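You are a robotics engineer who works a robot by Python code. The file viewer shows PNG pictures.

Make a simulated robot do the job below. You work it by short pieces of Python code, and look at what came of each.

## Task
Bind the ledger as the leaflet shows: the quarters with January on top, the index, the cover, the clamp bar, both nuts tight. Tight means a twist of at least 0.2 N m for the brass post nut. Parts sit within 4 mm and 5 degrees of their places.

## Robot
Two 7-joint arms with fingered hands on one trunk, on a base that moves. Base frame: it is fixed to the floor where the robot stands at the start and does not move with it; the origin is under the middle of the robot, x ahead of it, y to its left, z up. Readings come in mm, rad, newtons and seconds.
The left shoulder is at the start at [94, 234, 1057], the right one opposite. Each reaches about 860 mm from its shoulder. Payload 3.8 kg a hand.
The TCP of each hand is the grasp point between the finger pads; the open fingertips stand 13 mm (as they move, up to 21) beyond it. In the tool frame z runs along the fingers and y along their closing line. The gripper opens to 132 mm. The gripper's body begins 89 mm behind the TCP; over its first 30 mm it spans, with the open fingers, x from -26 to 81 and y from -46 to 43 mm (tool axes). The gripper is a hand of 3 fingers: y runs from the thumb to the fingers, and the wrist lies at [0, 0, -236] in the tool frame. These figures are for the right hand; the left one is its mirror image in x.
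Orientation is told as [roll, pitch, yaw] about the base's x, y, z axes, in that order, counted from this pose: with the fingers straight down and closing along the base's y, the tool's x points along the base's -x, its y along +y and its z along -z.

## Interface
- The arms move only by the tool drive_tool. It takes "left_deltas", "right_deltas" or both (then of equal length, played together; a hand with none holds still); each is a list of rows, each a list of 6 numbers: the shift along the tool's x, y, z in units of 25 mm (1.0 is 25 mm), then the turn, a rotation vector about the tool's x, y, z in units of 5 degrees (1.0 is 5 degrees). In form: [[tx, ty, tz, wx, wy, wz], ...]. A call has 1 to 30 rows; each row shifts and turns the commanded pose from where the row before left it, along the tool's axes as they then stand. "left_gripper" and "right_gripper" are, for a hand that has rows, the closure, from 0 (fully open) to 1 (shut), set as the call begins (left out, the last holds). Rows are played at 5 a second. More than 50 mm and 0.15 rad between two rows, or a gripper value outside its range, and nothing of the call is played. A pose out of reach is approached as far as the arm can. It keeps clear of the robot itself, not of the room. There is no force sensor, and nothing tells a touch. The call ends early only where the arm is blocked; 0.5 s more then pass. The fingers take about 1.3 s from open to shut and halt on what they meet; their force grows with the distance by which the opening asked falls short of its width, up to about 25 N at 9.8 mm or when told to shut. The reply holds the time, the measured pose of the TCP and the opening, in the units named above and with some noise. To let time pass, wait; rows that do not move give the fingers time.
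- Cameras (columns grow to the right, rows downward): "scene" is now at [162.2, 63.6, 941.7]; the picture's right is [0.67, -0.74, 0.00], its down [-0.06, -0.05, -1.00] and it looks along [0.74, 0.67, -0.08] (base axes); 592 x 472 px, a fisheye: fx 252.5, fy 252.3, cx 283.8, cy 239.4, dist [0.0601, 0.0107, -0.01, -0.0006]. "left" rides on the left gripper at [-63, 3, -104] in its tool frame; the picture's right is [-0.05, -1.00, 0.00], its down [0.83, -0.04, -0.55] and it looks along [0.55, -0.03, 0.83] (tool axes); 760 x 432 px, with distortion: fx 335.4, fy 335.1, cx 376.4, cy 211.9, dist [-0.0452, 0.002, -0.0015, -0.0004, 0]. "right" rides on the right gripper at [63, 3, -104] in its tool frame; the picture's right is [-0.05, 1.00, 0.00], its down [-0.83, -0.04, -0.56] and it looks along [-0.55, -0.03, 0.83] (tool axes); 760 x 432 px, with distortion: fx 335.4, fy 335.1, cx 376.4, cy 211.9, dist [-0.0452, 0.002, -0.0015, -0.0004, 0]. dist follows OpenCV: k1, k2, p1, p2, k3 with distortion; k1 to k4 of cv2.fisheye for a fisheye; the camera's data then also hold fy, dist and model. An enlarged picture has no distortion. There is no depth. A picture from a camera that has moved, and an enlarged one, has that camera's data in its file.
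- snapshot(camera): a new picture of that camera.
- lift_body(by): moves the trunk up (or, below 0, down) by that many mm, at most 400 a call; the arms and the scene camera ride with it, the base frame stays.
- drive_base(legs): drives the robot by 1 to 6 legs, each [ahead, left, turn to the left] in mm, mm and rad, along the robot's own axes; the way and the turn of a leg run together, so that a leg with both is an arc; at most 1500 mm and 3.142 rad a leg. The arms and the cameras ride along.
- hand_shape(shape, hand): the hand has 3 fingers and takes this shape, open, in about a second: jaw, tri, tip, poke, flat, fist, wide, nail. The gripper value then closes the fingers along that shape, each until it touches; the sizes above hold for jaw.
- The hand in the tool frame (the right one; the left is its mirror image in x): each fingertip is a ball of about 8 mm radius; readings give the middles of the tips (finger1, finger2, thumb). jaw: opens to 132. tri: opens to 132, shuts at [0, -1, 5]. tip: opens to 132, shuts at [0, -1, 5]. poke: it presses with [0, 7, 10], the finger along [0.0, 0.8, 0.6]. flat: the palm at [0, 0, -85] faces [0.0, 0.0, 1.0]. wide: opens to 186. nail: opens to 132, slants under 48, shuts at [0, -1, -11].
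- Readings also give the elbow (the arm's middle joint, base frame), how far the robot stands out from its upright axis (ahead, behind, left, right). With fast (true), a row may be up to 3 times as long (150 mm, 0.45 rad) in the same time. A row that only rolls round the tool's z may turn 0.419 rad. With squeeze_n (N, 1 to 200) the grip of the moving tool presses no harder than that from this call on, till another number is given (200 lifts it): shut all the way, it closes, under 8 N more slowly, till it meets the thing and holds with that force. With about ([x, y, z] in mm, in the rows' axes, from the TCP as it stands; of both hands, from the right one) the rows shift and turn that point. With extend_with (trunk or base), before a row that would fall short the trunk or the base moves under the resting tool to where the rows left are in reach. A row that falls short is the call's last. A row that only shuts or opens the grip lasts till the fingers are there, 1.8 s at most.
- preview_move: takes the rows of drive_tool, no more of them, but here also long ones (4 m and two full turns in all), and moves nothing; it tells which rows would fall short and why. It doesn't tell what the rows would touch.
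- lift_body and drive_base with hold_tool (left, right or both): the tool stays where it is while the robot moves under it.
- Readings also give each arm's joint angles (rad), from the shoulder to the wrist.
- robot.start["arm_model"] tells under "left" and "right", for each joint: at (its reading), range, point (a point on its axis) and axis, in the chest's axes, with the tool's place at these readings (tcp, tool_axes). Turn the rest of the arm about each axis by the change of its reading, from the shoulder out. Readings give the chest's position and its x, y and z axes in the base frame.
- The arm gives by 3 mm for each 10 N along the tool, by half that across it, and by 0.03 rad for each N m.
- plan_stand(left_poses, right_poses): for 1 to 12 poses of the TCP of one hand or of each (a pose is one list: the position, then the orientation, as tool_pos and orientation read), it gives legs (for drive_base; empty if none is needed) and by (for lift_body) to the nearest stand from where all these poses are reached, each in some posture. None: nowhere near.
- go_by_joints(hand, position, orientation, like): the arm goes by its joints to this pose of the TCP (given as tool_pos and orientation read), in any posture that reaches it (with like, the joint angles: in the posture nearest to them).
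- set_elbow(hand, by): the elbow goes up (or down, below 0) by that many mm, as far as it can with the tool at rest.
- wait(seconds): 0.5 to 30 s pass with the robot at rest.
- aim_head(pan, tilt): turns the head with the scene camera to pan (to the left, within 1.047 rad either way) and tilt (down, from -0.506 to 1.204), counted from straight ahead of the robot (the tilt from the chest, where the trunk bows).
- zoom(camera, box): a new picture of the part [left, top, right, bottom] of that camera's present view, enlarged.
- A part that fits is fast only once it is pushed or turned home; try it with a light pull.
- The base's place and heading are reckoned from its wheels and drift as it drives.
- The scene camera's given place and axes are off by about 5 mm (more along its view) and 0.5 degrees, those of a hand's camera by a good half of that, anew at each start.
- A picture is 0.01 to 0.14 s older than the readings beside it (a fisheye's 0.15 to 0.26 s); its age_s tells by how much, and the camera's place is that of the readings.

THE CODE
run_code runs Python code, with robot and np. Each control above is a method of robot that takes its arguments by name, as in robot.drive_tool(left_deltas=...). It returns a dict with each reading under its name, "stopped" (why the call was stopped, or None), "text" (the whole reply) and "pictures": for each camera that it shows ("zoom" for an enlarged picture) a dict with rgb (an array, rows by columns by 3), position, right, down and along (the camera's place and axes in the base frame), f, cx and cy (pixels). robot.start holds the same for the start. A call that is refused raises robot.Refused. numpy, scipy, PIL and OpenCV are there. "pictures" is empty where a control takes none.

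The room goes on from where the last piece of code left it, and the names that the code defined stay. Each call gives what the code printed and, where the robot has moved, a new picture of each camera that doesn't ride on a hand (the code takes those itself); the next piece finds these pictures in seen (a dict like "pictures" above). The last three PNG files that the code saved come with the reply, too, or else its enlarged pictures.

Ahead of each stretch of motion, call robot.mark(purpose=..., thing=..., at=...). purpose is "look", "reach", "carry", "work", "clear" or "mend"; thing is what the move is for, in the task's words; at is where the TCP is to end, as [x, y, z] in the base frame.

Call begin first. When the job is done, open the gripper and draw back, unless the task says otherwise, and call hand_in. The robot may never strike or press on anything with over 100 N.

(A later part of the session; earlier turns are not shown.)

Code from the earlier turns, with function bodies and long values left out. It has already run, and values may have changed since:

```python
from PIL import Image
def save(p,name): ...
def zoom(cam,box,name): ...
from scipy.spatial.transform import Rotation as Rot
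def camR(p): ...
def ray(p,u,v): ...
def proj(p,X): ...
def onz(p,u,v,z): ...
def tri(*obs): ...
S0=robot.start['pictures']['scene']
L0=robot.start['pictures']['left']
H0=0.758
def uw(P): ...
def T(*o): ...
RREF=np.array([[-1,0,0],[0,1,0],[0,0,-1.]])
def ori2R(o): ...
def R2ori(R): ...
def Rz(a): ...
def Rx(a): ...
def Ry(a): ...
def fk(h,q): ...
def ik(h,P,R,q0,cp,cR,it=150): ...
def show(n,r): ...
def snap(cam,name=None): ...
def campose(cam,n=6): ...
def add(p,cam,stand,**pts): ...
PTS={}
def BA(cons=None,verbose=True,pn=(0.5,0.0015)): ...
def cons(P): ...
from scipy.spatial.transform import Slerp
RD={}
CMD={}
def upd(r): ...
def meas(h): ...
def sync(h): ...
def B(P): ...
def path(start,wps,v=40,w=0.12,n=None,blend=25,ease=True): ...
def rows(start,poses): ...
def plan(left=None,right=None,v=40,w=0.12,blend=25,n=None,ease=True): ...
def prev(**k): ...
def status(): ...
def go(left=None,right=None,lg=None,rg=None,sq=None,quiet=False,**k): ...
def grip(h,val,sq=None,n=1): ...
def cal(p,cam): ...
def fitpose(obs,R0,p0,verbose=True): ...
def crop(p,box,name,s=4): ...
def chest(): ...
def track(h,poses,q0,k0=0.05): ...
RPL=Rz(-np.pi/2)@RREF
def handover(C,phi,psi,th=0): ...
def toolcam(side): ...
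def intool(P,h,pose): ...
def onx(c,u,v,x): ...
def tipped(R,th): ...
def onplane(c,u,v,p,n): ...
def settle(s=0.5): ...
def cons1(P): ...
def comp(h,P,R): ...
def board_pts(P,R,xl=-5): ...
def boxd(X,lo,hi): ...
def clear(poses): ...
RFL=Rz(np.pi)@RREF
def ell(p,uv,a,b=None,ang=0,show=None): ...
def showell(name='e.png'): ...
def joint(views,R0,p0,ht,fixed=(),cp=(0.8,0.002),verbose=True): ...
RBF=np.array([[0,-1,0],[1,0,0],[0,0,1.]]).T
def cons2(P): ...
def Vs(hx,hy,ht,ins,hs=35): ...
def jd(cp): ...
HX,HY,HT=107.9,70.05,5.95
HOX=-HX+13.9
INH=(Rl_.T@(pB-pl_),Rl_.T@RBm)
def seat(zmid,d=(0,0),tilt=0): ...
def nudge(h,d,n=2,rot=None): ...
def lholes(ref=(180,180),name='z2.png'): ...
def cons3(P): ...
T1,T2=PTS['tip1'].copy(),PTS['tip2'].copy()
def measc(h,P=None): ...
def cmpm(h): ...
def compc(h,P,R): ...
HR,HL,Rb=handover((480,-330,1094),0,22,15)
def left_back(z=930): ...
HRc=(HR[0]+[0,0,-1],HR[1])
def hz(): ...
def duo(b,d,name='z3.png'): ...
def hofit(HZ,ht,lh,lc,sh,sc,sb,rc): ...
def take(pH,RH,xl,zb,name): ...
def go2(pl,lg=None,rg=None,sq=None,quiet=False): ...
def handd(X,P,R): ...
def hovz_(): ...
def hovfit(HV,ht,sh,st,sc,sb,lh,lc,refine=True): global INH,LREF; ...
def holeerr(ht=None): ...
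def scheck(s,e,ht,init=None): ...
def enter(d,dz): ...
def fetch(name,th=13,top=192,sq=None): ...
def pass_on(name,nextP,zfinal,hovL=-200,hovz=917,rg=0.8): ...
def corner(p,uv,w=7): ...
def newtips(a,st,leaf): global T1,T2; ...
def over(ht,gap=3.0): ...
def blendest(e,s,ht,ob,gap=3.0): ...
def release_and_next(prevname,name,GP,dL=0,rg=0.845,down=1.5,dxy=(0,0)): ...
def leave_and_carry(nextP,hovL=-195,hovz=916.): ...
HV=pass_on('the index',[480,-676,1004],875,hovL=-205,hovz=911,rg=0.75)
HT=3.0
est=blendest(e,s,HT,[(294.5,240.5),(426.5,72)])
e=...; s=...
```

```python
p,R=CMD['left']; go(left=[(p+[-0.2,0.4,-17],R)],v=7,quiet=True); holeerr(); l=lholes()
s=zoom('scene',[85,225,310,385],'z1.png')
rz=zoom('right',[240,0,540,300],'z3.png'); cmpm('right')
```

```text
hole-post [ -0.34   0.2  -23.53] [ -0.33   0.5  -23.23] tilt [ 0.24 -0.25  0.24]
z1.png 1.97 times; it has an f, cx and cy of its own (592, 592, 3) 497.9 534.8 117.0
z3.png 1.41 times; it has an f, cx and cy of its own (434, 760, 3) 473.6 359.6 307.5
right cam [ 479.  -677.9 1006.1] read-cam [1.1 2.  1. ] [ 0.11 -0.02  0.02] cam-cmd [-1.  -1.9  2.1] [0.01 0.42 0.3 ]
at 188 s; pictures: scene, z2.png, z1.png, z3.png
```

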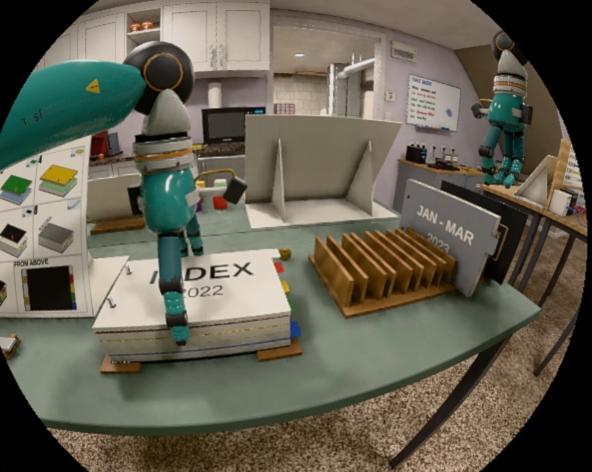

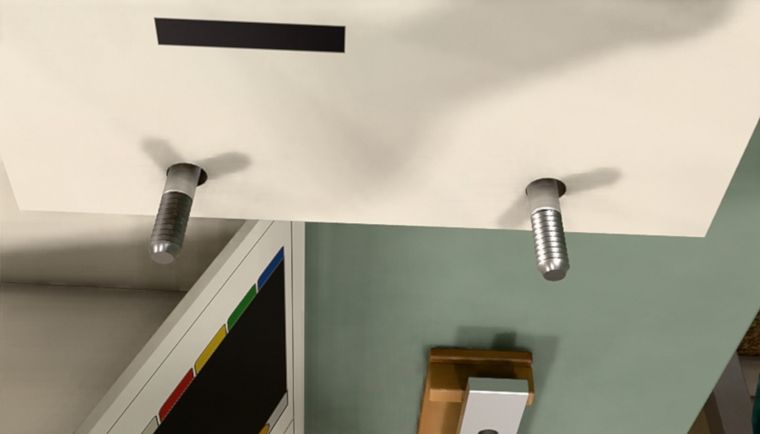

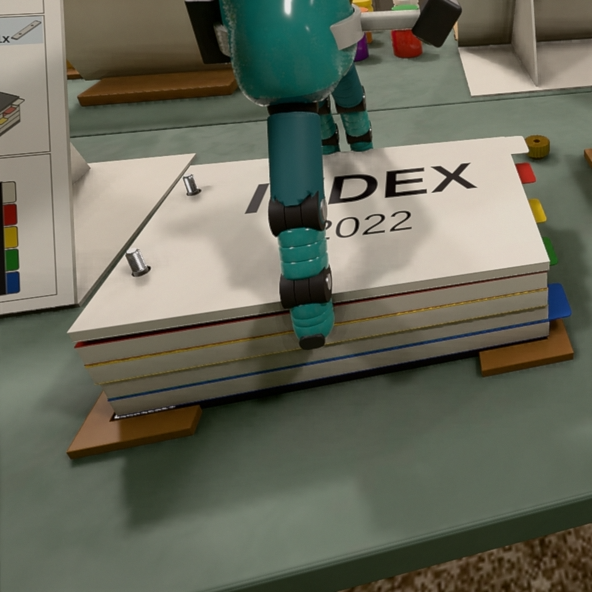

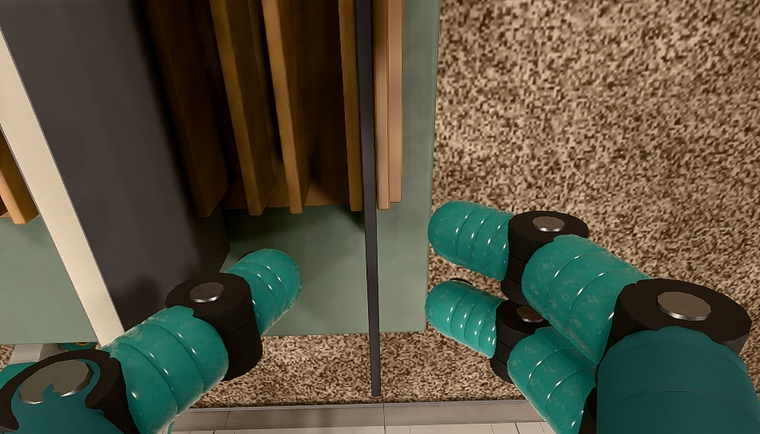

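```python
release_and_next('the index','the cover',np.array([481,-679,947.]),dL=-1.8,down=1.2,dxy=(0.4,0),rg=0.82)
```

```text
left opening 164.7 [[-12.0, 90.9, -4.9], [11.2, 89.1, -5.0], [0.2, -91.1, -6.8]] None
t 193.8
left [ 463.5 -273.6 1094.4] err [ 2.6 -1.   2.9] [-0.   -0.17  0.57] open 164.1 q [0.939, 0.742, -0.819, 2.049, -2.203, 0.279, -2.663]
right [ 482.6 -678.3  947.4] err [ 0.  -0.5  2.6] [0.11 0.4  0.32] open 23.7 q [1.682, 1.538, -1.791, 1.456, 1.894, -1.26, 1.773]
right cam [ 482.6 -678.5  946.4] read-cam [0.  0.2 1. ] [-0.01  0.13  0.1 ] cam-cmd [-0.  -0.7  1.6] [0.13 0.27 0.22]
z1.png 2.04 times; it has an f, cx and cy of its own (592, 592, 3) 515.0 532.9 100.8
at 194 s; pictures: scene, r.png, z1.png
```

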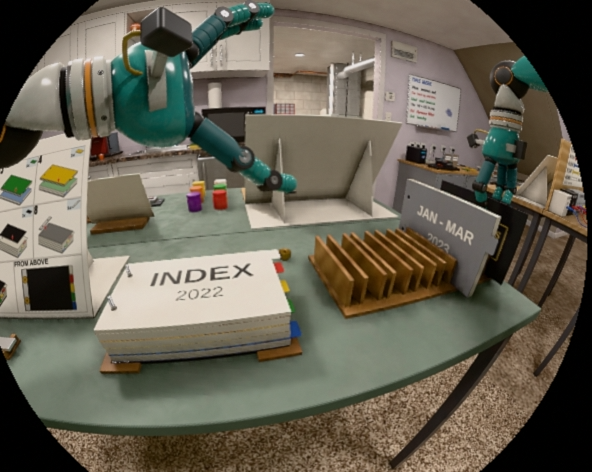

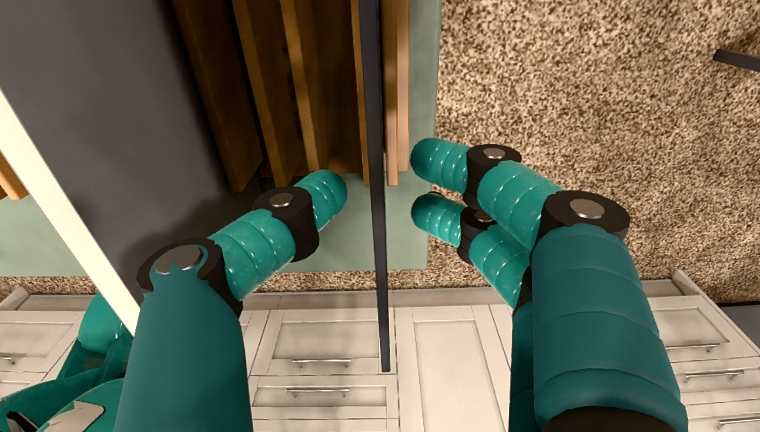

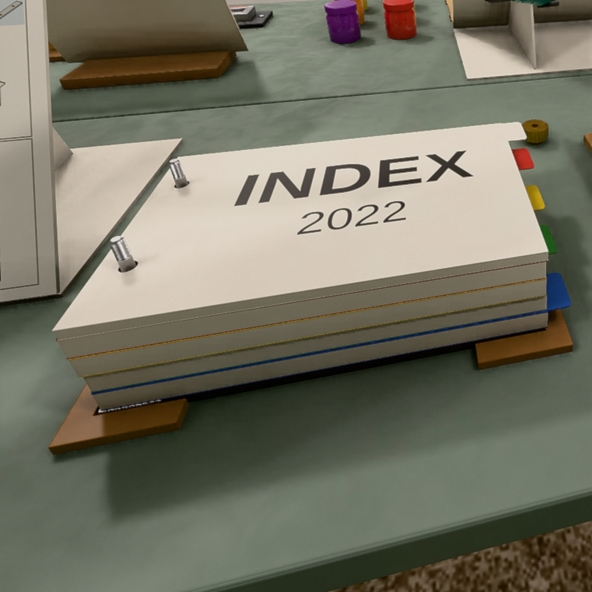

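```python
p0,R0_=CMD['right']; GT=tipped(R0_,-11)
wl=[(p0+[0,0,48],GT),(p0+[-8,2,110],GT),(p0+[-22,28,190],GT),(HRc[0]-[0,0,6],HRc[1])]
prev(right=wl,v=22,w=0.06,blend=20)
grip('right',1.0); R24=snap('right')
robot.mark(purpose='carry',thing='the cover',at=B(HR[0]))
go(right=wl[:1],v=12,w=0.06)
R25=snap('right','r.png'); print(RD['right_fingertips'])
ims=[crop(P,(350,340,420,400),'t.png',6) for P in (R24,R25)]
W_=Image.new('RGB',(420*2,360)); [W_.paste(im,(420*i,0)) for i,im in enumerate(ims)]; W_.save('t.png')
```

```text
27 rows: every row is in reach
right fingertips at the last pose, as now bent (base frame): [[591.0, 78.0, 1142.0], [582.0, 56.0, 1148.0], [550.0, 84.0, 1146.0]]
right opening 0.0 [[12.0, 8.2, 5.2], [-11.9, 8.5, 6.0], [0.0, -7.7, 4.3]] None
t 196.8
left [ 464.  -273.4 1094.3] err [ 3.  -0.8  2.8] [-0.   -0.17  0.69] open 164.1 q [0.939, 0.742, -0.819, 2.049, -2.204, 0.281, -2.662]
right [ 482.1 -678.2  994.7] err [-0.5 -0.4  1.9] [ 0.06  0.29 -0.03] open 0.0 q [1.745, 1.417, -1.766, 1.222, 1.965, -1.576, 1.693]
[[12.0, 8.2, 5.2], [-11.7, 7.1, 6.7], [0.3, -7.2, 3.8]]
at 197 s; pictures: scene, r.png, t.png
```

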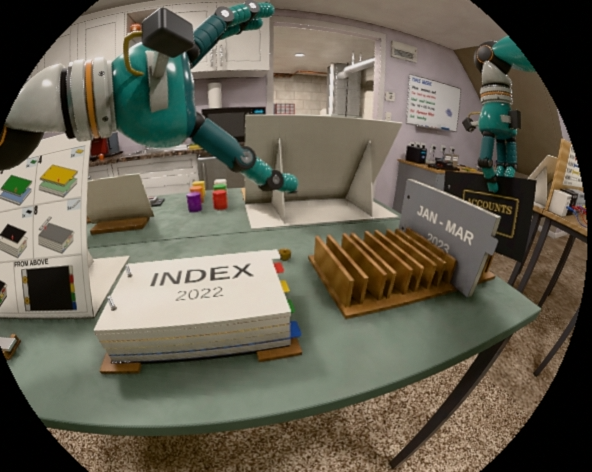

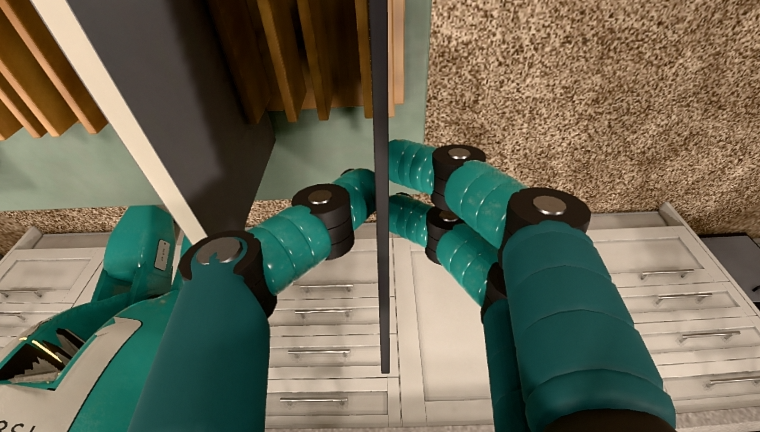

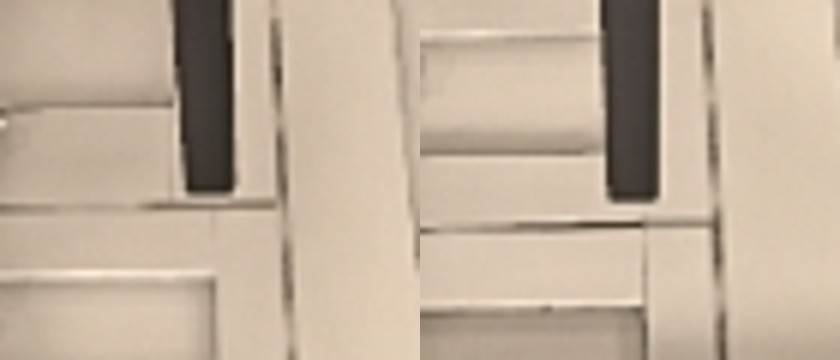

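```python
go(right=wl[1:],v=22,w=0.05,blend=20); settle()
HZ=hz(); duo(HZ[2],HZ[3])
def bright(p,name,g=0.5):
    Image.fromarray((255*(np.asarray(p['rgb'])/255.)**g).astype(np.uint8)).save(name)
bright(HZ[0],'z1.png'); bright(HZ[1],'z2.png')
```

```text
t 202.0
left [ 463.8 -273.4 1094.4] err [ 2.9 -0.8  2.9] [-0.   -0.17  0.69] open 164.1 q [0.937, 0.742, -0.82, 2.047, -2.203, 0.278, -2.663]
right [ 464.8 -336.3 1148.1] err [-1.3 -0.7  1.2] [-0.02  0.19 -0.21] open 0.0 q [2.114, 0.885, -1.597, 1.33, 2.189, -1.845, 2.101]
at 202 s; pictures: scene, z3.png, z1.png, z2.png
```

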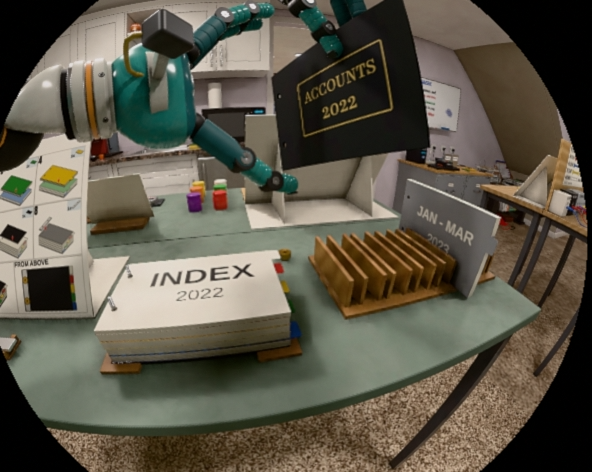

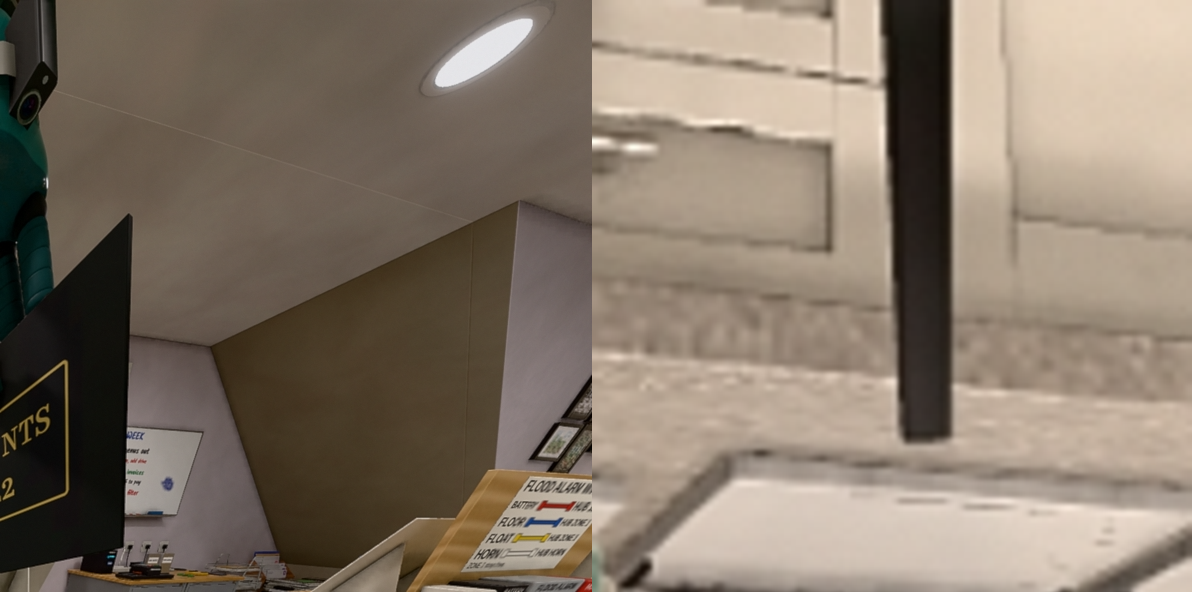

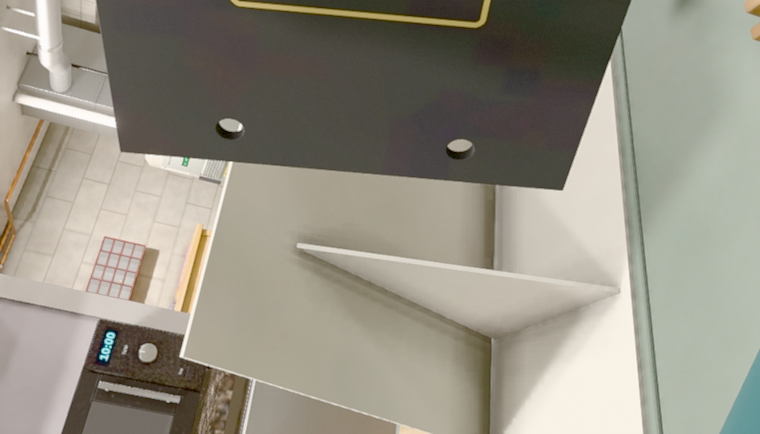

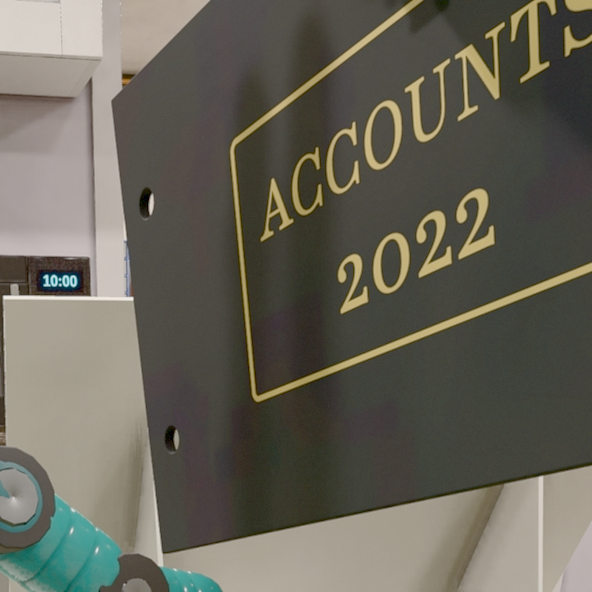

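```python
pH,RH=hofit(HZ,2.0,[(230,129),(460.5,149.5)],[(120,152),(563,190)],[(146.5,203.5),(172,439)],[(111,101),(163,553)],[(128,213),(132,217),(120,546)],[(900,442),(951,440)])
```

```text
res [ 0.3  0.2 -0.5 -0.4 -0.1 -0.   0.3  0.4  0.1  0.3  0.3  0.1 -0.  -0.9 -0.2  0.6 -0.6 -0.6 -0.1  0.1  0.1  0.9 -0.2  0.2  0.6  0. ]
cam corr [ 0.2  0.2  0.1  0.1 -0.   0.2 -0.4  0.7 -0.7 -0.1  0.2  0.1  0.2 -0.9  0.6 -0.2  0.2  0.3] sd [0.67 0.6  0.57 0.3  0.32 0.31]
[ 477.876 -330.9   1093.499] [-2.097 -1.617  0.142]
right tips in board [array([17.7, 42.8, -7.2]), array([41.4, 41.2, -6.7]), array([29.8, 43.6,  7.9])]
at 202 s; pictures: none, as the robot has not moved
```

```python
pr,Rr=measc('right'); xt=(RH.T@(pr+Rr@np.array(RD['right_fingertips'][2])-pH))[0]
GL=take(pH,RH,xt-38,-5.0,'the cover')
grip('left',1.0); settle(); print(RD['left_opening'],RD['left_fingertips'])
snap('left','l.png'); snap('right','r.png'); _=zoom('scene',[250,90,390,220],'z1.png')
```

```text
left in board [-9.1 -1.2 -5.3] [ 0.1 -0.4 -0.3]
left opening 137.9 [[-11.9, 77.3, 4.0], [12.0, 75.8, 3.7], [0.7, -77.6, 2.7]] None
137.1 [[-11.9, 77.3, 4.0], [12.6, 76.9, 3.1], [0.7, -77.6, 2.7]]
z1.png 3.66 times; it has an f, cx and cy of its own (592, 592, 3) 923.7 137.2 651.4
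at 206 s; pictures: scene, l.png, r.png, z1.png
```

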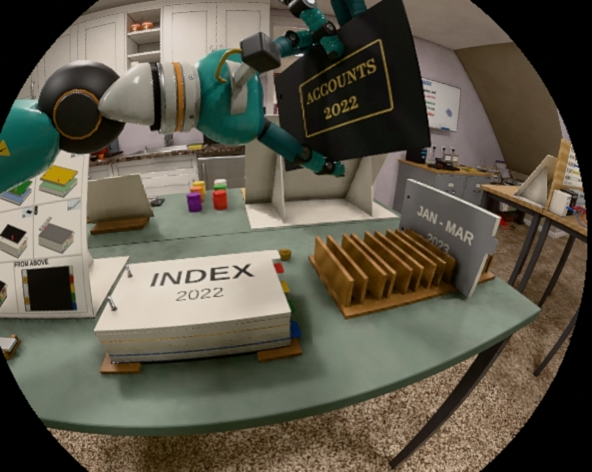

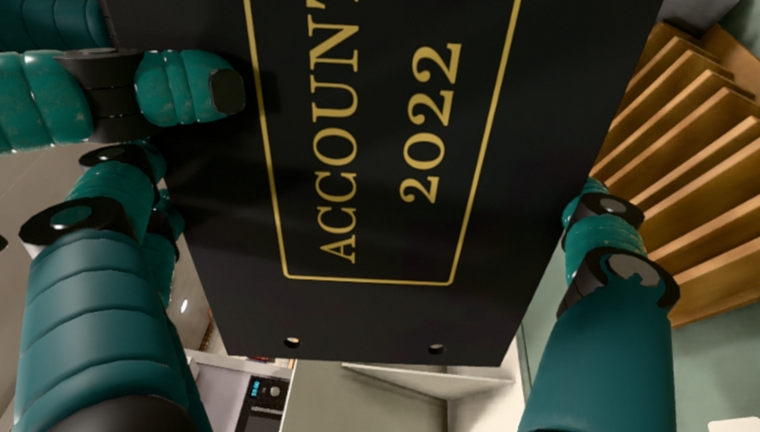

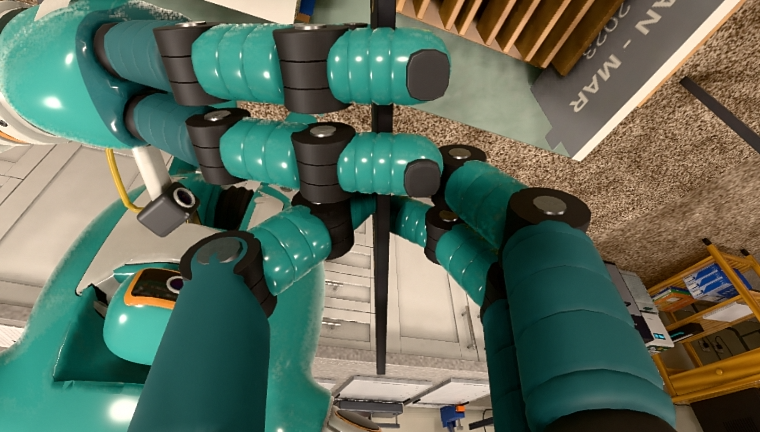

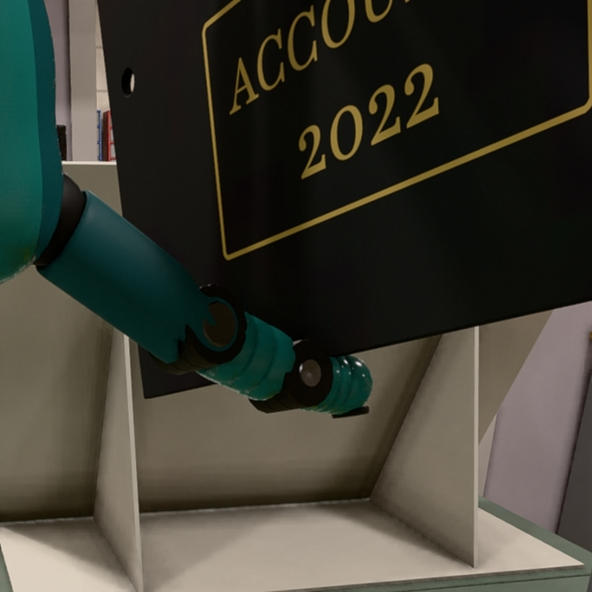

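```python
qR=RD['right_joint angles']; qL=RD['left_joint angles']
for n_,P in (('nut',[609.3,-314.3,836]),('nut+60',[609.3,-314.3,900]),('nut+150',[600,-320,990]),('near post',[435.3,-71,905]),('near post+40',[435.3,-71,945]),('far post',[505.3,-71,905])):
    show('R '+n_,ik('right',P,RREF,[1.8,1.1,-1.5,1.5,1.8,-1.3,-0.3],*chest()))
for n_,P in (('far post',[505.3,-71,905]),('near post',[435.3,-71,905]),('bar',[417,187,845]),('nut',[379,364,836])):
    show('L '+n_,ik('left',P,RREF,[1.4,0.5,-1.1,1.5,-1.8,1.6,-0.4],*chest()))
print(robot.plan_stand(right_poses=[B([609.3,-314.3,836])+[0,0,H0+1.2],B([435.3,-71,905])+[0,0,H0+2.5]])['text'])
```

```text
R nut [ 1.404  0.475 -1.125  0.828  1.327 -1.463 -0.93 ] err 0.0 margin 0.54 [ 355. -468. 1111.]
R nut+60 [ 1.509  0.555 -1.176  0.921  1.438 -1.533 -0.88 ] err 0.0 margin 0.47 [ 361. -481. 1152.]
R nut+150 [ 1.66   0.663 -1.229  1.027  1.586 -1.628 -0.829] err 0.0 margin 0.38 [ 361. -499. 1209.]
R near post [ 1.689  0.213 -1.363  1.248  1.537 -1.471 -0.166] err 0.0 margin 0.54 [ 357. -358. 1172.]
R near post+40 [ 1.762  0.241 -1.343  1.266  1.606 -1.508 -0.161] err 0.0 margin 0.50 [ 358. -359. 1199.]
R far post [ 1.667  0.086 -1.239  0.835  1.446 -1.53  -0.469] err 0.0 margin 0.48 [ 345. -323. 1157.]
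L far post [ 1.679  0.791 -1.564  1.511 -1.454  1.3   -0.56 ] err 0.0 margin 0.71 [ 327.  157. 1217.]
L near post [ 1.663  0.9   -1.552  1.834 -1.527  1.288 -0.339] err 0.0 margin 0.68 [ 312.  189. 1223.]
L bar [ 1.165  1.415 -1.302  1.802 -1.618  1.213 -0.943] err 0.0 margin 0.71 [ 174.  326. 1187.]
L nut [ 0.838  1.597 -1.089  1.498 -1.448  1.138 -1.504] err 0.0 margin 0.87 [ 106.  353. 1194.]
legs: [[75.0, 0.0, 0.0]]
by: -100.0
at 206 s; pictures: scene
```

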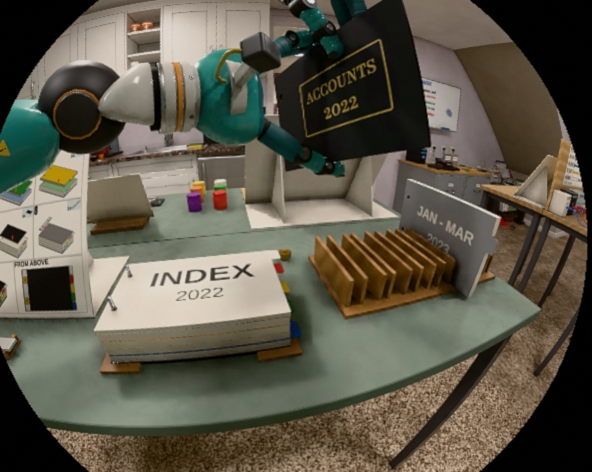

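```python
def leave_and_carry(nextP,hovL=-195,hovz=916.):
    pR,RR_=CMD['right']; up=(pR-RR_[:,2]*52,RR_@Ry(np.radians(5))); nextP=np.array(nextP,float)
    sl=Slerp([0,1],Rot.from_matrix([CMD['left'][1],RPL]))
    l=[CMD['left']]*3+path(CMD['left'],[(np.array([474,-233,1003.]),sl(0.55).as_matrix()),(np.array([470.5,hovL,hovz]),RPL)],v=25,w=0.085,blend=30)
    r=path(CMD['right'],[up,(np.array([490,-440,1195.]),Rz(0.7)@RFL),(np.array([530,-460,1150.]),Rz(-1.2)@RREF),(nextP,Rz(-0.1)@RREF)],v=26,w=0.135,blend=14)
    n=max(len(l),len(r)); l+= [l[-1]]*(n-len(l)); r+=[r[-1]]*(n-len(r))
    print(n,clear(l),[round(handd(board_pts(*x),*y)) for x,y in zip(l,r)])
    print(robot.preview_move(left_deltas=rows(CMD['left'],l[:30]),right_deltas=rows(CMD['right'],r[:30]))['text'].split('\n')[0])
    return {'left':l,'right':r}
RWAIT=[575,-410,1040]
pl=leave_and_carry(RWAIT,-205,910)
Y=lambda a: Rz(a)@RREF
seq=[pl['right'][i] for i in range(2,len(pl['right']),3)]+[pl['right'][-1],([609.3,-314.3,900],Y(1.57)),([609.3,-314.3,835],Y(1.57)),([609.3,-314.3,950],Y(1.57)),([435.3,-71,950],Y(2.6)),([435.3,-71,903],Y(2.6))]+[([435.3,-71,900],Y(a)) for a in(1,-0.6,-2,-2.95)]
seq=[(np.array(p,float),R) for p,R in seq]
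print(robot.preview_move(right_deltas=rows(CMD['right'],seq[:-4]))['text'])
```

```text
26 [ 20.189  30.18  900.    344.961] [0, 0, 9, 16, 15, 23, 42, 48, 47, 46, 48, 55, 67, 81, 95, 106, 111, 108, 105, 103, 102, 103, 105, 109, 114, 116]
every row is in reach
right hand would fall short: row 13, 14 (row 13: the arm would meet the other arm; short by 86.0 mm and 0.297 rad; the last pose is in reach with the trunk moved by -150.0 mm; with extend_with the robot looks for a place from which the rows are in reach)
right fingertips at the last pose, as now bent (base frame): [[379.0, 242.0, 900.0], [355.0, 237.0, 899.0], [364.0, 254.0, 901.0]]
at 206 s; pictures: scene
```

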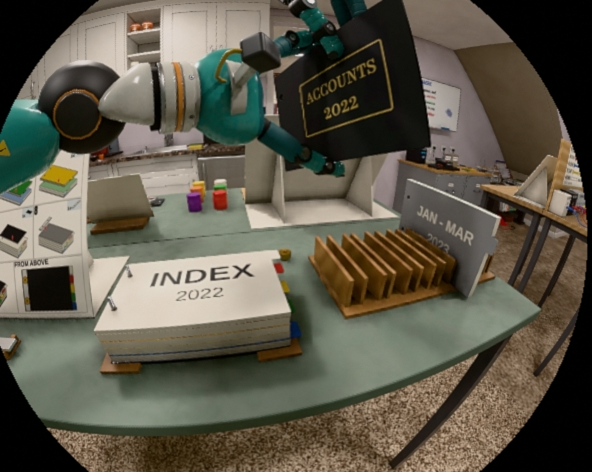

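```python
HV=pass_on('the cover',RWAIT,880,hovL=-205,hovz=909,rg=0.75)
if HV:
    for p,n_ in zip(HV,('z1.png','z2.png','z3.png')): bright(p,n_)
```

```text
right opening 33.0 [[12.7, 24.5, 5.5], [-11.3, 24.1, 4.9], [0.3, -26.8, 4.2]] None
shift in left view [ 1.  -0.1] 137.0
26 [ 20.188  29.93  899.    344.961] [0, 0, 9, 16, 15, 23, 42, 48, 47, 46, 48, 55, 67, 81, 95, 106, 111, 108, 105, 103, 102, 103, 106, 110, 115, 117]
every row is in reach
t 213.3 rows 26
left [ 472.1 -207.3  911.1] err [ 1.6 -2.3  2.1] [ 0.29 -0.06  0.16] open 136.6 q [1.445, 0.398, -1.065, 1.426, -1.841, 1.705, -1.92]
right [ 572.2 -410.  1043. ] err [-2.8 -0.   3. ] [-0.08  0.35 -0.06] open 33.1 q [1.785, 0.97, -1.41, 1.253, 1.796, -1.606, -0.778]
at 214 s; pictures: scene, z1.png, z2.png, z3.png
```

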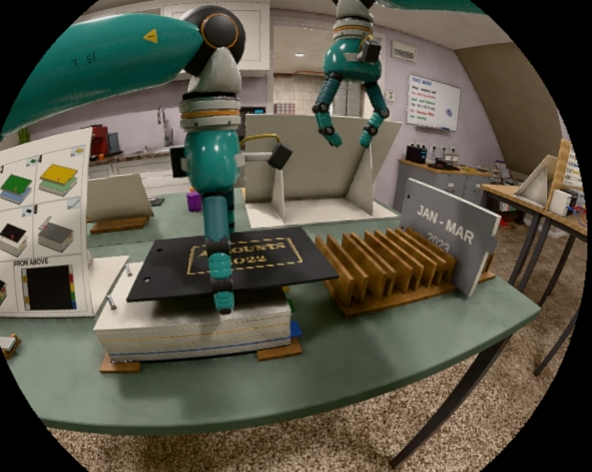

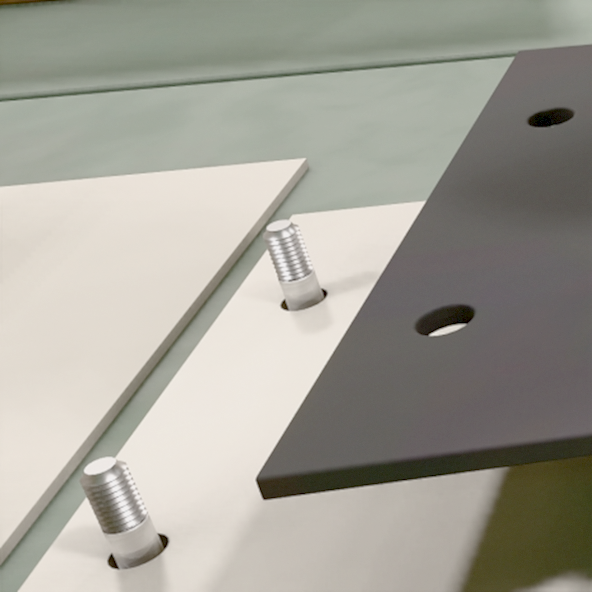

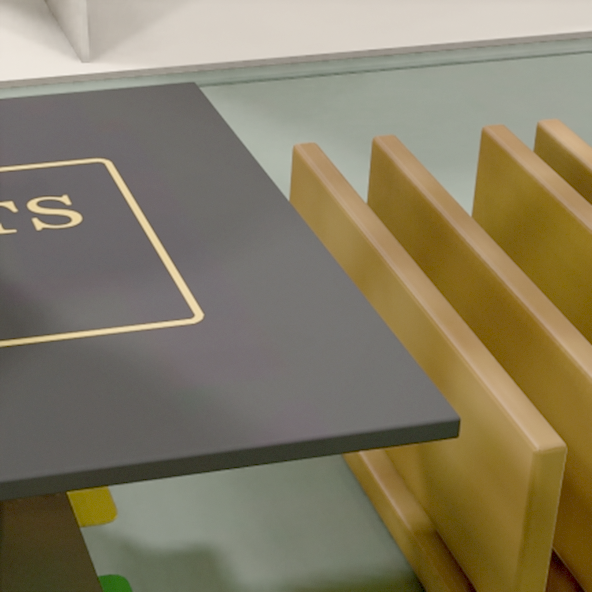

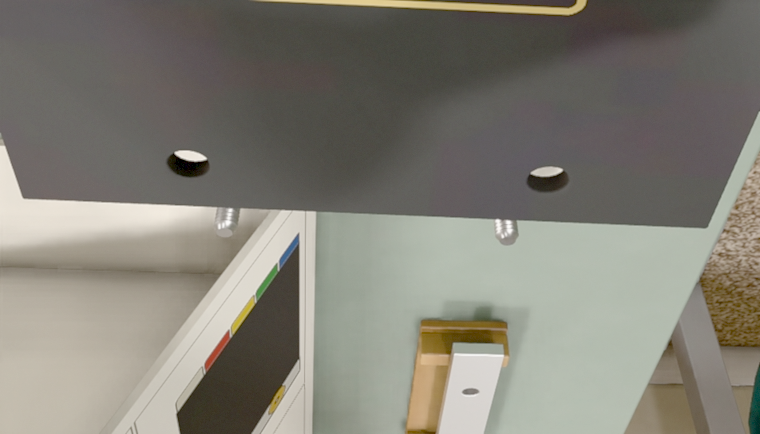

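```python
HT=2.0
newtips(HV[0],[(100,465),(279,226)],(305,158))
hovfit(HV,HT,[(550.5,116.5),(444.5,320)],[(100,465),(279,226)],[(518,52),(256,480),(264,500)],[(195,82),(459,437)],[(187.5,162.5),(547.5,178.5)],[(23,198),(707,228)],refine=False)
print('tips in left view',proj(cal(HV[2],'left'),[T1,T2]),'seen (507.5,240.5),(224.5,233)')
e,s=over(HT); bright(s,'z1.png')
```

```text
leaf resid [-0.  -0.1]
tips [435.   -71.06 898.32] [504.89 -71.35 898.32] moved [-0.41 -0.14  0.  ]
res [ 0.1  1.9  0.2 -1.7 -0.2  0.8  0.4 -1.2  0.8 -0.8 -0.7 -0.2 -0.2  2.  -0.9 -1.2 -0.2  0.8  0.5  0.4 -0.5 -0.  -1.3 -0.4  1.7 -0.5]
cam corr [-0.3 -0.  -0.6 -0.1 -0.1 -0.8 -0.4 -1.2  1.5  0.1 -0.2  0.4] sd [0.42 0.25 0.37 0.21 0.17 0.17]
[ 472.684 -216.663  913.074] [0.116 1.134 0.457]
in hand [-11.67    0.36   -4.046] [ 1.133 -0.139 -0.343]
holes-tips [  1.959 -51.886  13.646] [  1.944 -51.037  12.261]
tips in left view [[514.858 242.994]
 [228.598 234.313]] seen (507.5,240.5),(224.5,233)
hole-post [-1.06  0.3   5.56] [-1.04  0.63  5.52] tilt [-0.07  0.03  0.03]
leaf pred [[458.2  52.7]] pred holes [[290.8, 244.1], [426.9, 73.9]]
at 216 s; pictures: scene, e.png, z1.png
```

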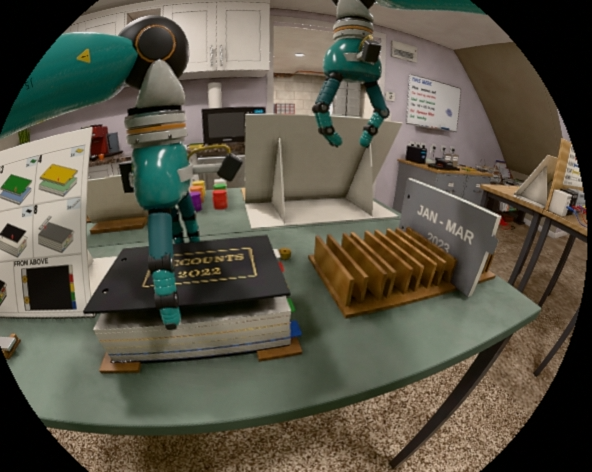

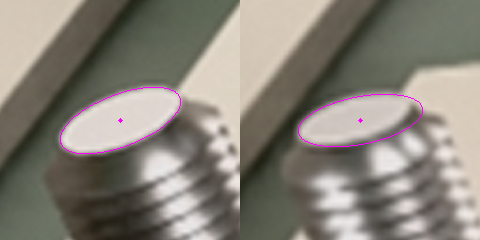

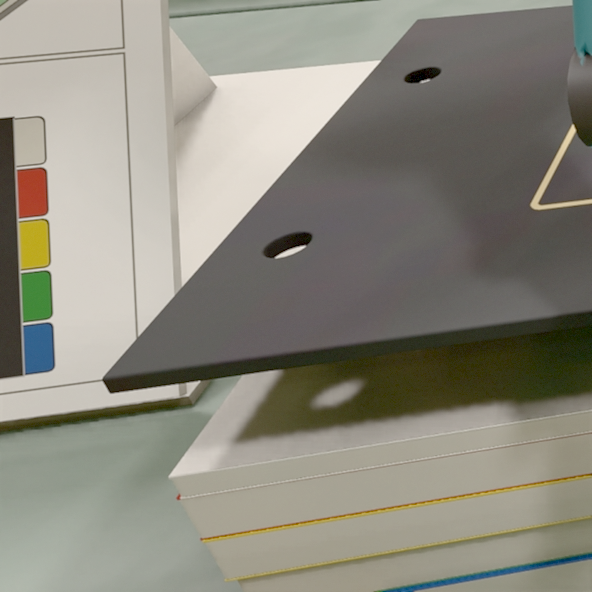

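```python
a,b,l=HV; ht=2.0
V={'scene':[(a,(HOX,35,ht),(550.5,116.5),.8,0),(a,(HOX,-35,ht),(444.5,320),.8,0),(a,T1,(99.8,465),.5,1),(a,T2,(278.2,226),.8,1)]+[(a,m,np.array(uv)-.5,2,0) for m,uv in zip(((-HX,HY,ht),(-HX,-HY,ht),(-HX,-HY,-ht)),[(518,52),(256,480),(264,500)])]+[(b,m,np.array(uv)-.5,2,0) for m,uv in zip(((HX,HY,ht),(HX,-HY,-ht)),[(195,82),(459,437)])],
   'left':[(l,(HOX,35,ht),(187.5,162.5),.5,0),(l,(HOX,-35,ht),(547.5,178.5),.5,0),(l,T1,(507.5,240),.6,1),(l,T2,(224,232.5),.6,1),(l,(-HX,HY,ht),(22.5,197.5),1.5,0),(l,(-HX,-HY,ht),(706.5,227.5),1.5,0)]}
pB2,RB2=joint(V,RBF,[472,-216,913],ht,cp=(0.9,0.0015)); p,R=measc('left',l); d=pB2+RB2@[HOX,0,0]-(p+R@INH[0]+R@INH[1]@[HOX,0,0]); print('change at holes',d)
c=cal(s,'scene'); prior=0.55*e+0.45*np.array([0,0,3.0])+d; ds=[]
for T_,uv in zip((T1,T2),[(287.5,244.5),(422.3,74.3)]):
    o,dd=ray(c,*uv); X=T_+prior+[0,0,2*ht]; ds.append(o+dd*((X-o)@dd)-X)
est=prior+0.85*np.mean(ds,0); print(prior,ds,est)
```

```text
res [ 0.1  1.9  0.4 -0.8 -0.6  0.1  1.  -1.7  0.6 -0.2 -0.5 -0.1 -0.   1.6 -0.7 -0.6  0.1  0.5 -0.1  0.4 -0.2  0.3  0.4  0.3  0.3 -1.3 -1.1 -0.2  1.3 -0.1]
cam corr [-1.2 -0.5 -0.1  0.4  0.2 -1.3 -1.3 -1.5  1.7 -0.4  0.7  0.4] sd [0.26 0.17 0.3  0.24 0.21 0.22]
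change at holes [-0.936 -0.563  0.368]
[-1.513 -0.306  4.765] [array([0.023, 1.075, 1.075]), array([-0.166,  1.508,  1.145])] [-1.574  0.792  5.709]
at 216 s; pictures: none, as the robot has not moved
```

```python
e,l,s=enter((1.3,-0.5),-11.5); bright(l,'z2.png'); bright(s,'z1.png')
```

```text
hole-post [-0.42 -1.05 -7.01] [-0.41 -0.8  -7.14] tilt [ 0.    0.1  -0.03]
free holes were at [[187.5, 162.5], [547.5, 178.5]]
at 218 s; pictures: scene, z2.png, z1.png
```

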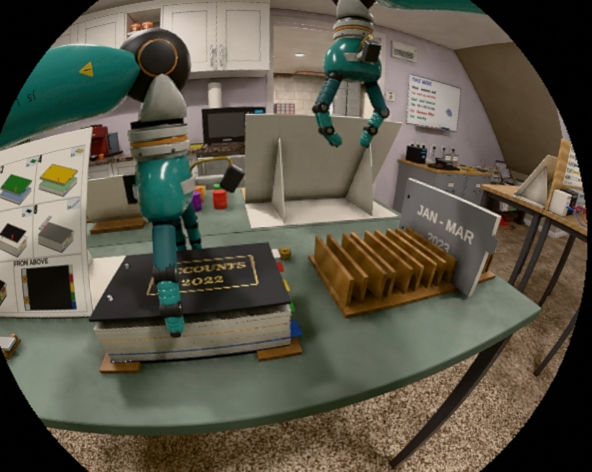

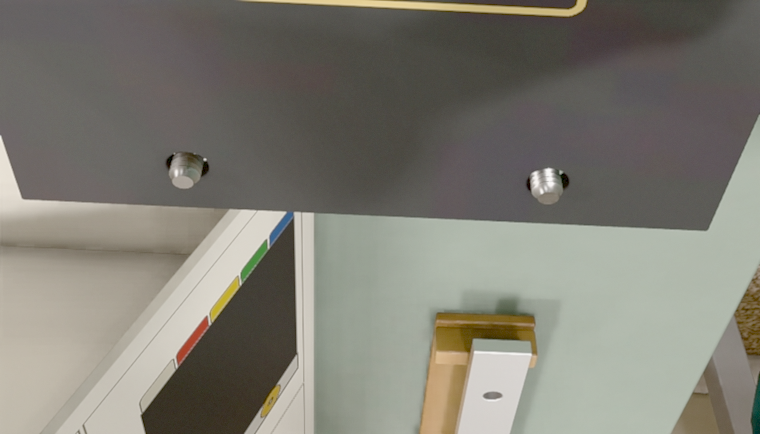

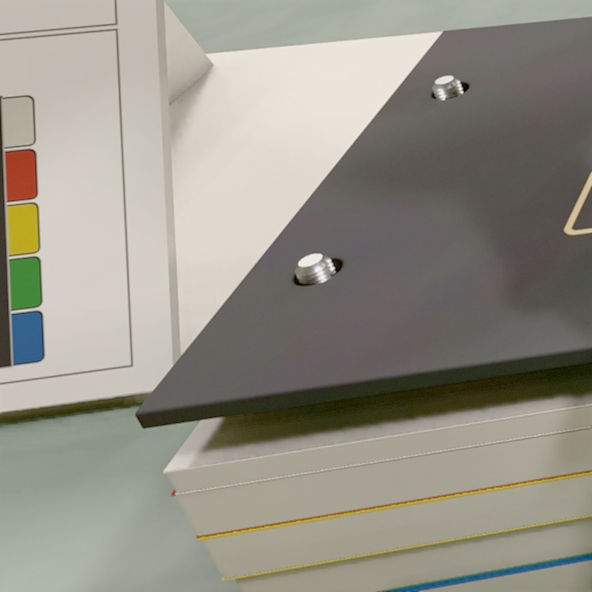

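```python
p,R=CMD['left']; go(left=[(p+[0,0.2,-11],R)],v=6,quiet=True); settle(); holeerr()
s=zoom('scene',[85,225,310,385],'z1.png'); bright(s,'z1.png',0.7)
lb=zoom('left',[340,350,470,432],'z2.png')
crop(L0,(180,265,300,385),'z3.png',6)
print(proj(cal(lb,'left'),[PTS['barR'],PTS['barR']+[0,70,0]]))
```

```text
hole-post [  0.1   -0.58 -17.38] [  0.11  -0.25 -17.37] tilt [ 0.01 -0.01  0.03]
z1.png 1.97 times; it has an f, cx and cy of its own (592, 592, 3) 497.9 534.8 117.0
z2.png 5.00 times; it has an f, cx and cy of its own (434, 760, 3) 1677.4 232.4 -698.4
[[435.039 509.427]
 [398.418 652.811]]
at 219 s; pictures: scene, z1.png, z2.png, z3.png
```

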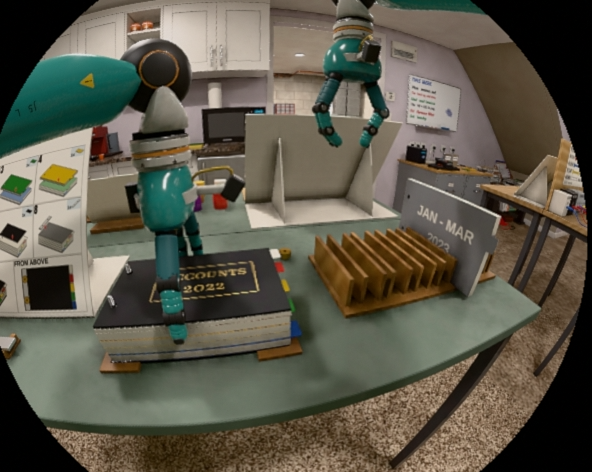

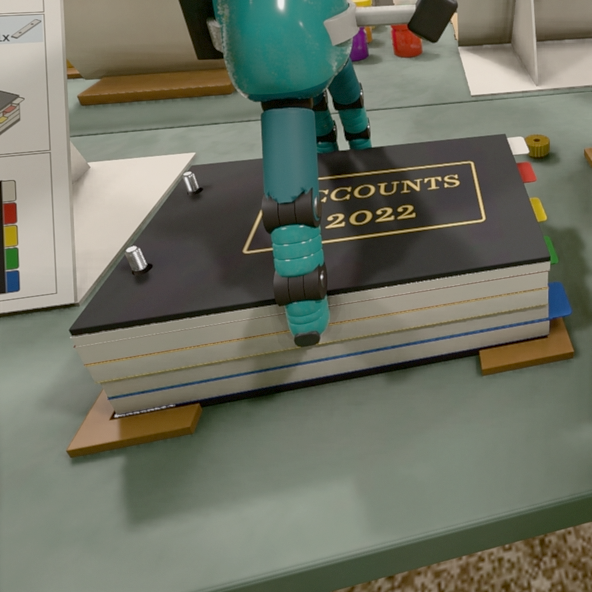

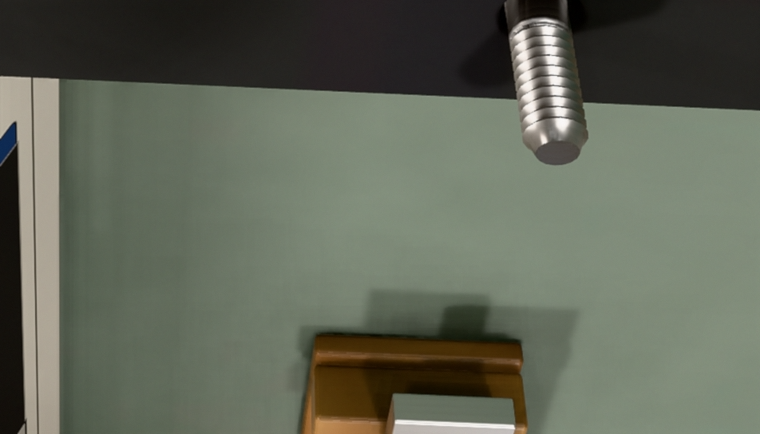

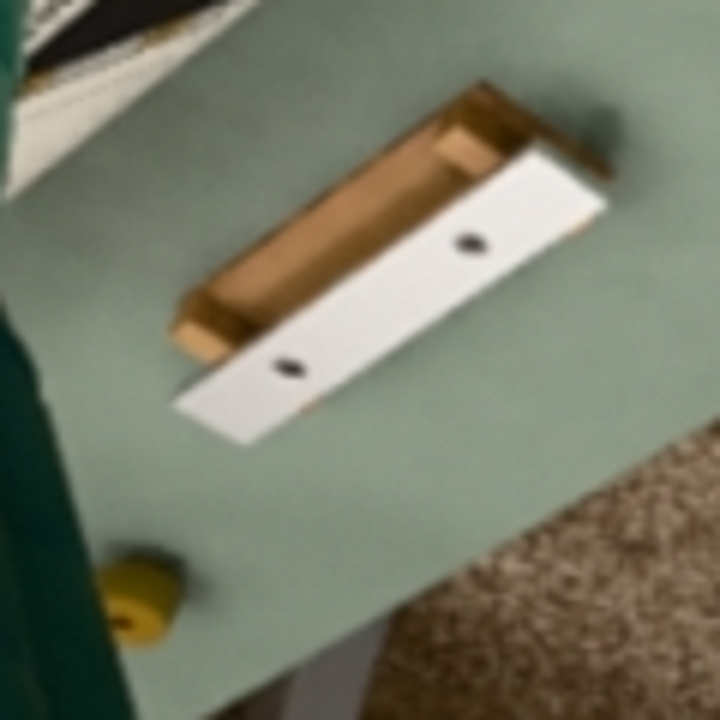

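```python
f6=lambda u,v:(180+u/6-.5,265+v/6-.5,.5)
add(L0,'left',0,barR=f6(470,243),barL=f6(289,367))
BA(cons3,verbose=['barR','barL','nutR','tip1'],pn=(0.8,0.002))
BARC=(PTS['barR']+PTS['barL'])/2
c0=cal(L0,'left'); sh0=PTS['barL']-onz(c0,*f6(289,367)[:2],PTS['barL'][2])
print('bar corners',[(onz(c0,*f6(u,v)[:2],840)+sh0).round(1) for u,v in((535,147),(606,203),(245,445),(172,404))])
NUTL=onz(c0,*f6(122,622)[:2],837.7)+sh0; print('nut L',NUTL)
S_=snap('scene'); cS=cal(S_,'scene'); c00=cal(S0,'scene')
print('leaflet top right',tri((c00,238,146),(cS,91,131)),'bottom right',tri((c00,225,304),(cS,96,316)))
rz=zoom('right',[380,0,760,300],'z1.png'); print(proj(cal(rz,'right'),PTS['nutR']))
```

```text
scene [3.02  0.634 0.868] [-0.252  0.356  0.022] sd [0.855 1.005 0.771] [0.098 0.12  0.094]
left [0.62  1.581 3.23 ] [0.294 0.066 0.136] sd [0.876 0.994 0.868] [0.141 0.132 0.118]
right [-1.589 -0.484  1.084] [-0.4   -0.035 -0.186] sd [0.759 0.877 1.065] [0.133 0.127 0.114]
base [ 1.016 -1.834 -4.441] rms 0.43514924323462273
 outlier bTFf ('right', np.float64(287.9), np.float64(-122.1), np.float64(1192.4)) [-4.34  -1.409]
barL [417.7 222.4 839.5] [1.4 1.6 2.3]
barR [417.2 152.5 839.4] [1.1 1.2 1.5]
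nutR [ 609.5 -315.   837.2] [1.1 0.8 1.2]
tip1 [435.4 -70.2 898. ] [0.7 0.6 0.9]
bar corners [array([428.1, 115.6, 840. ]), array([406.3, 117.3, 840. ]), array([406.8, 256.5, 840. ]), array([428.1, 256.8, 840. ])]
nut L [380.623 355.885 837.7  ]
leaflet top right (array([ 631.767,    2.762, 1079.511]), array([0.025, 0.025])) bottom right (array([489.028,   0.825, 825.653]), array([0.431, 0.431]))
z1.png 1.33 times; it has an f, cx and cy of its own (434, 760, 3) 447.5 187.9 306.7
[[341.769 153.866]]
at 219 s; pictures: z1.png
```

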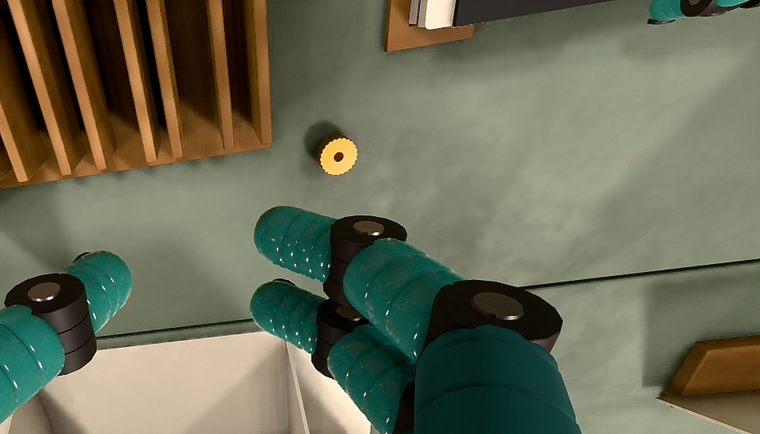

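```python
robot.mark(purpose='clear',thing='the cover',at=B([468,-158,935]))
grip('left',0.14)
r=upd(robot.hand_shape(shape='tri',hand='right')); print(r['right_opening'],r['right_fingertips'])
p,R=CMD['left']; go(left=[(p+[-1,0,52],R)],v=25,quiet=True)
wl=[(np.array([432,-110,960.]),RPL),(np.array([417.4,60,950.]),RPL),(np.array([417.4,187.4,925.]),RPL),(np.array([417.4,187.4,885.]),RPL)]
wr=[(np.array([603,-335,960.]),Y(1.2)),(np.array([610,-316,890.]),Y(1.57))]
prev(left=wl,right=wr,v=32,w=0.13)
robot.mark(purpose='reach',thing='the clamp bar',at=B([417.4,187.4,843]))
go(left=wl,right=wr,v=32,w=0.13,lg=0.775,rg=0.68); settle()
print(RD['left_opening'],RD['left_fingertips'],RD['right_opening'],RD['right_fingertips']); cmpm('left'); cmpm('right')
LB=snap('left','l.png'); RN=snap('right','r.png'); s=zoom('scene',[85,225,310,385],'z1.png')
```

```text
left opening 161.0 [[-11.9, 88.2, -4.0], [11.7, 88.1, -2.6], [-0.2, -88.8, -5.0]] None
124.7 [[11.3, 72.8, 6.0], [-12.4, 73.3, 5.7], [-0.2, -73.6, 5.0]]
15 rows: every row is in reach
left fingertips at the last pose, as now bent (base frame): [[246.0, 474.0, 892.0], [230.0, 491.0, 891.0], [110.0, 360.0, 892.0]]
right fingertips at the last pose, as now bent (base frame): [[615.0, 129.0, 887.0], [598.0, 146.0, 887.0], [716.0, 240.0, 888.0]]
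t 226.7
left [416.4 185.8 886.7] err [-1.  -1.6  1.7] [ 0.17 -0.23  0.45] open 42.6 q [0.944, 1.396, -0.883, 1.845, -1.662, 1.45, -2.508]
right [ 607.2 -317.9  892.5] err [-2.8 -1.9  2.5] [-0.34  0.4  -0.46] open 42.1 q [1.59, 0.583, -1.408, 0.923, 1.632, -1.424, -2.443]
42.6 [[-11.4, 28.1, 5.0], [12.7, 28.8, 5.2], [0.6, -30.7, 3.7]] 42.1 [[12.2, 29.4, 5.3], [-12.6, 28.6, 4.8], [-0.1, -30.2, 3.9]]
left cam [414.8 186.  888.6] read-cam [ 1.4 -0.3 -2. ] [-0.28 -0.   -0.05] cam-cmd [-2.6 -1.4  3.6] [ 0.46 -0.11  0.5 ]
right cam [ 607.  -318.1  892.2] read-cam [ 0.7 -0.3 -1. ] [ 0.03  0.   -0.1 ] cam-cmd [-3.  -2.1  2.2] [-0.38  0.4  -0.41]
z1.png 1.97 times; it has an f, cx and cy of its own (592, 592, 3) 497.9 534.8 117.0
at 227 s; pictures: scene, l.png, r.png, z1.png
```

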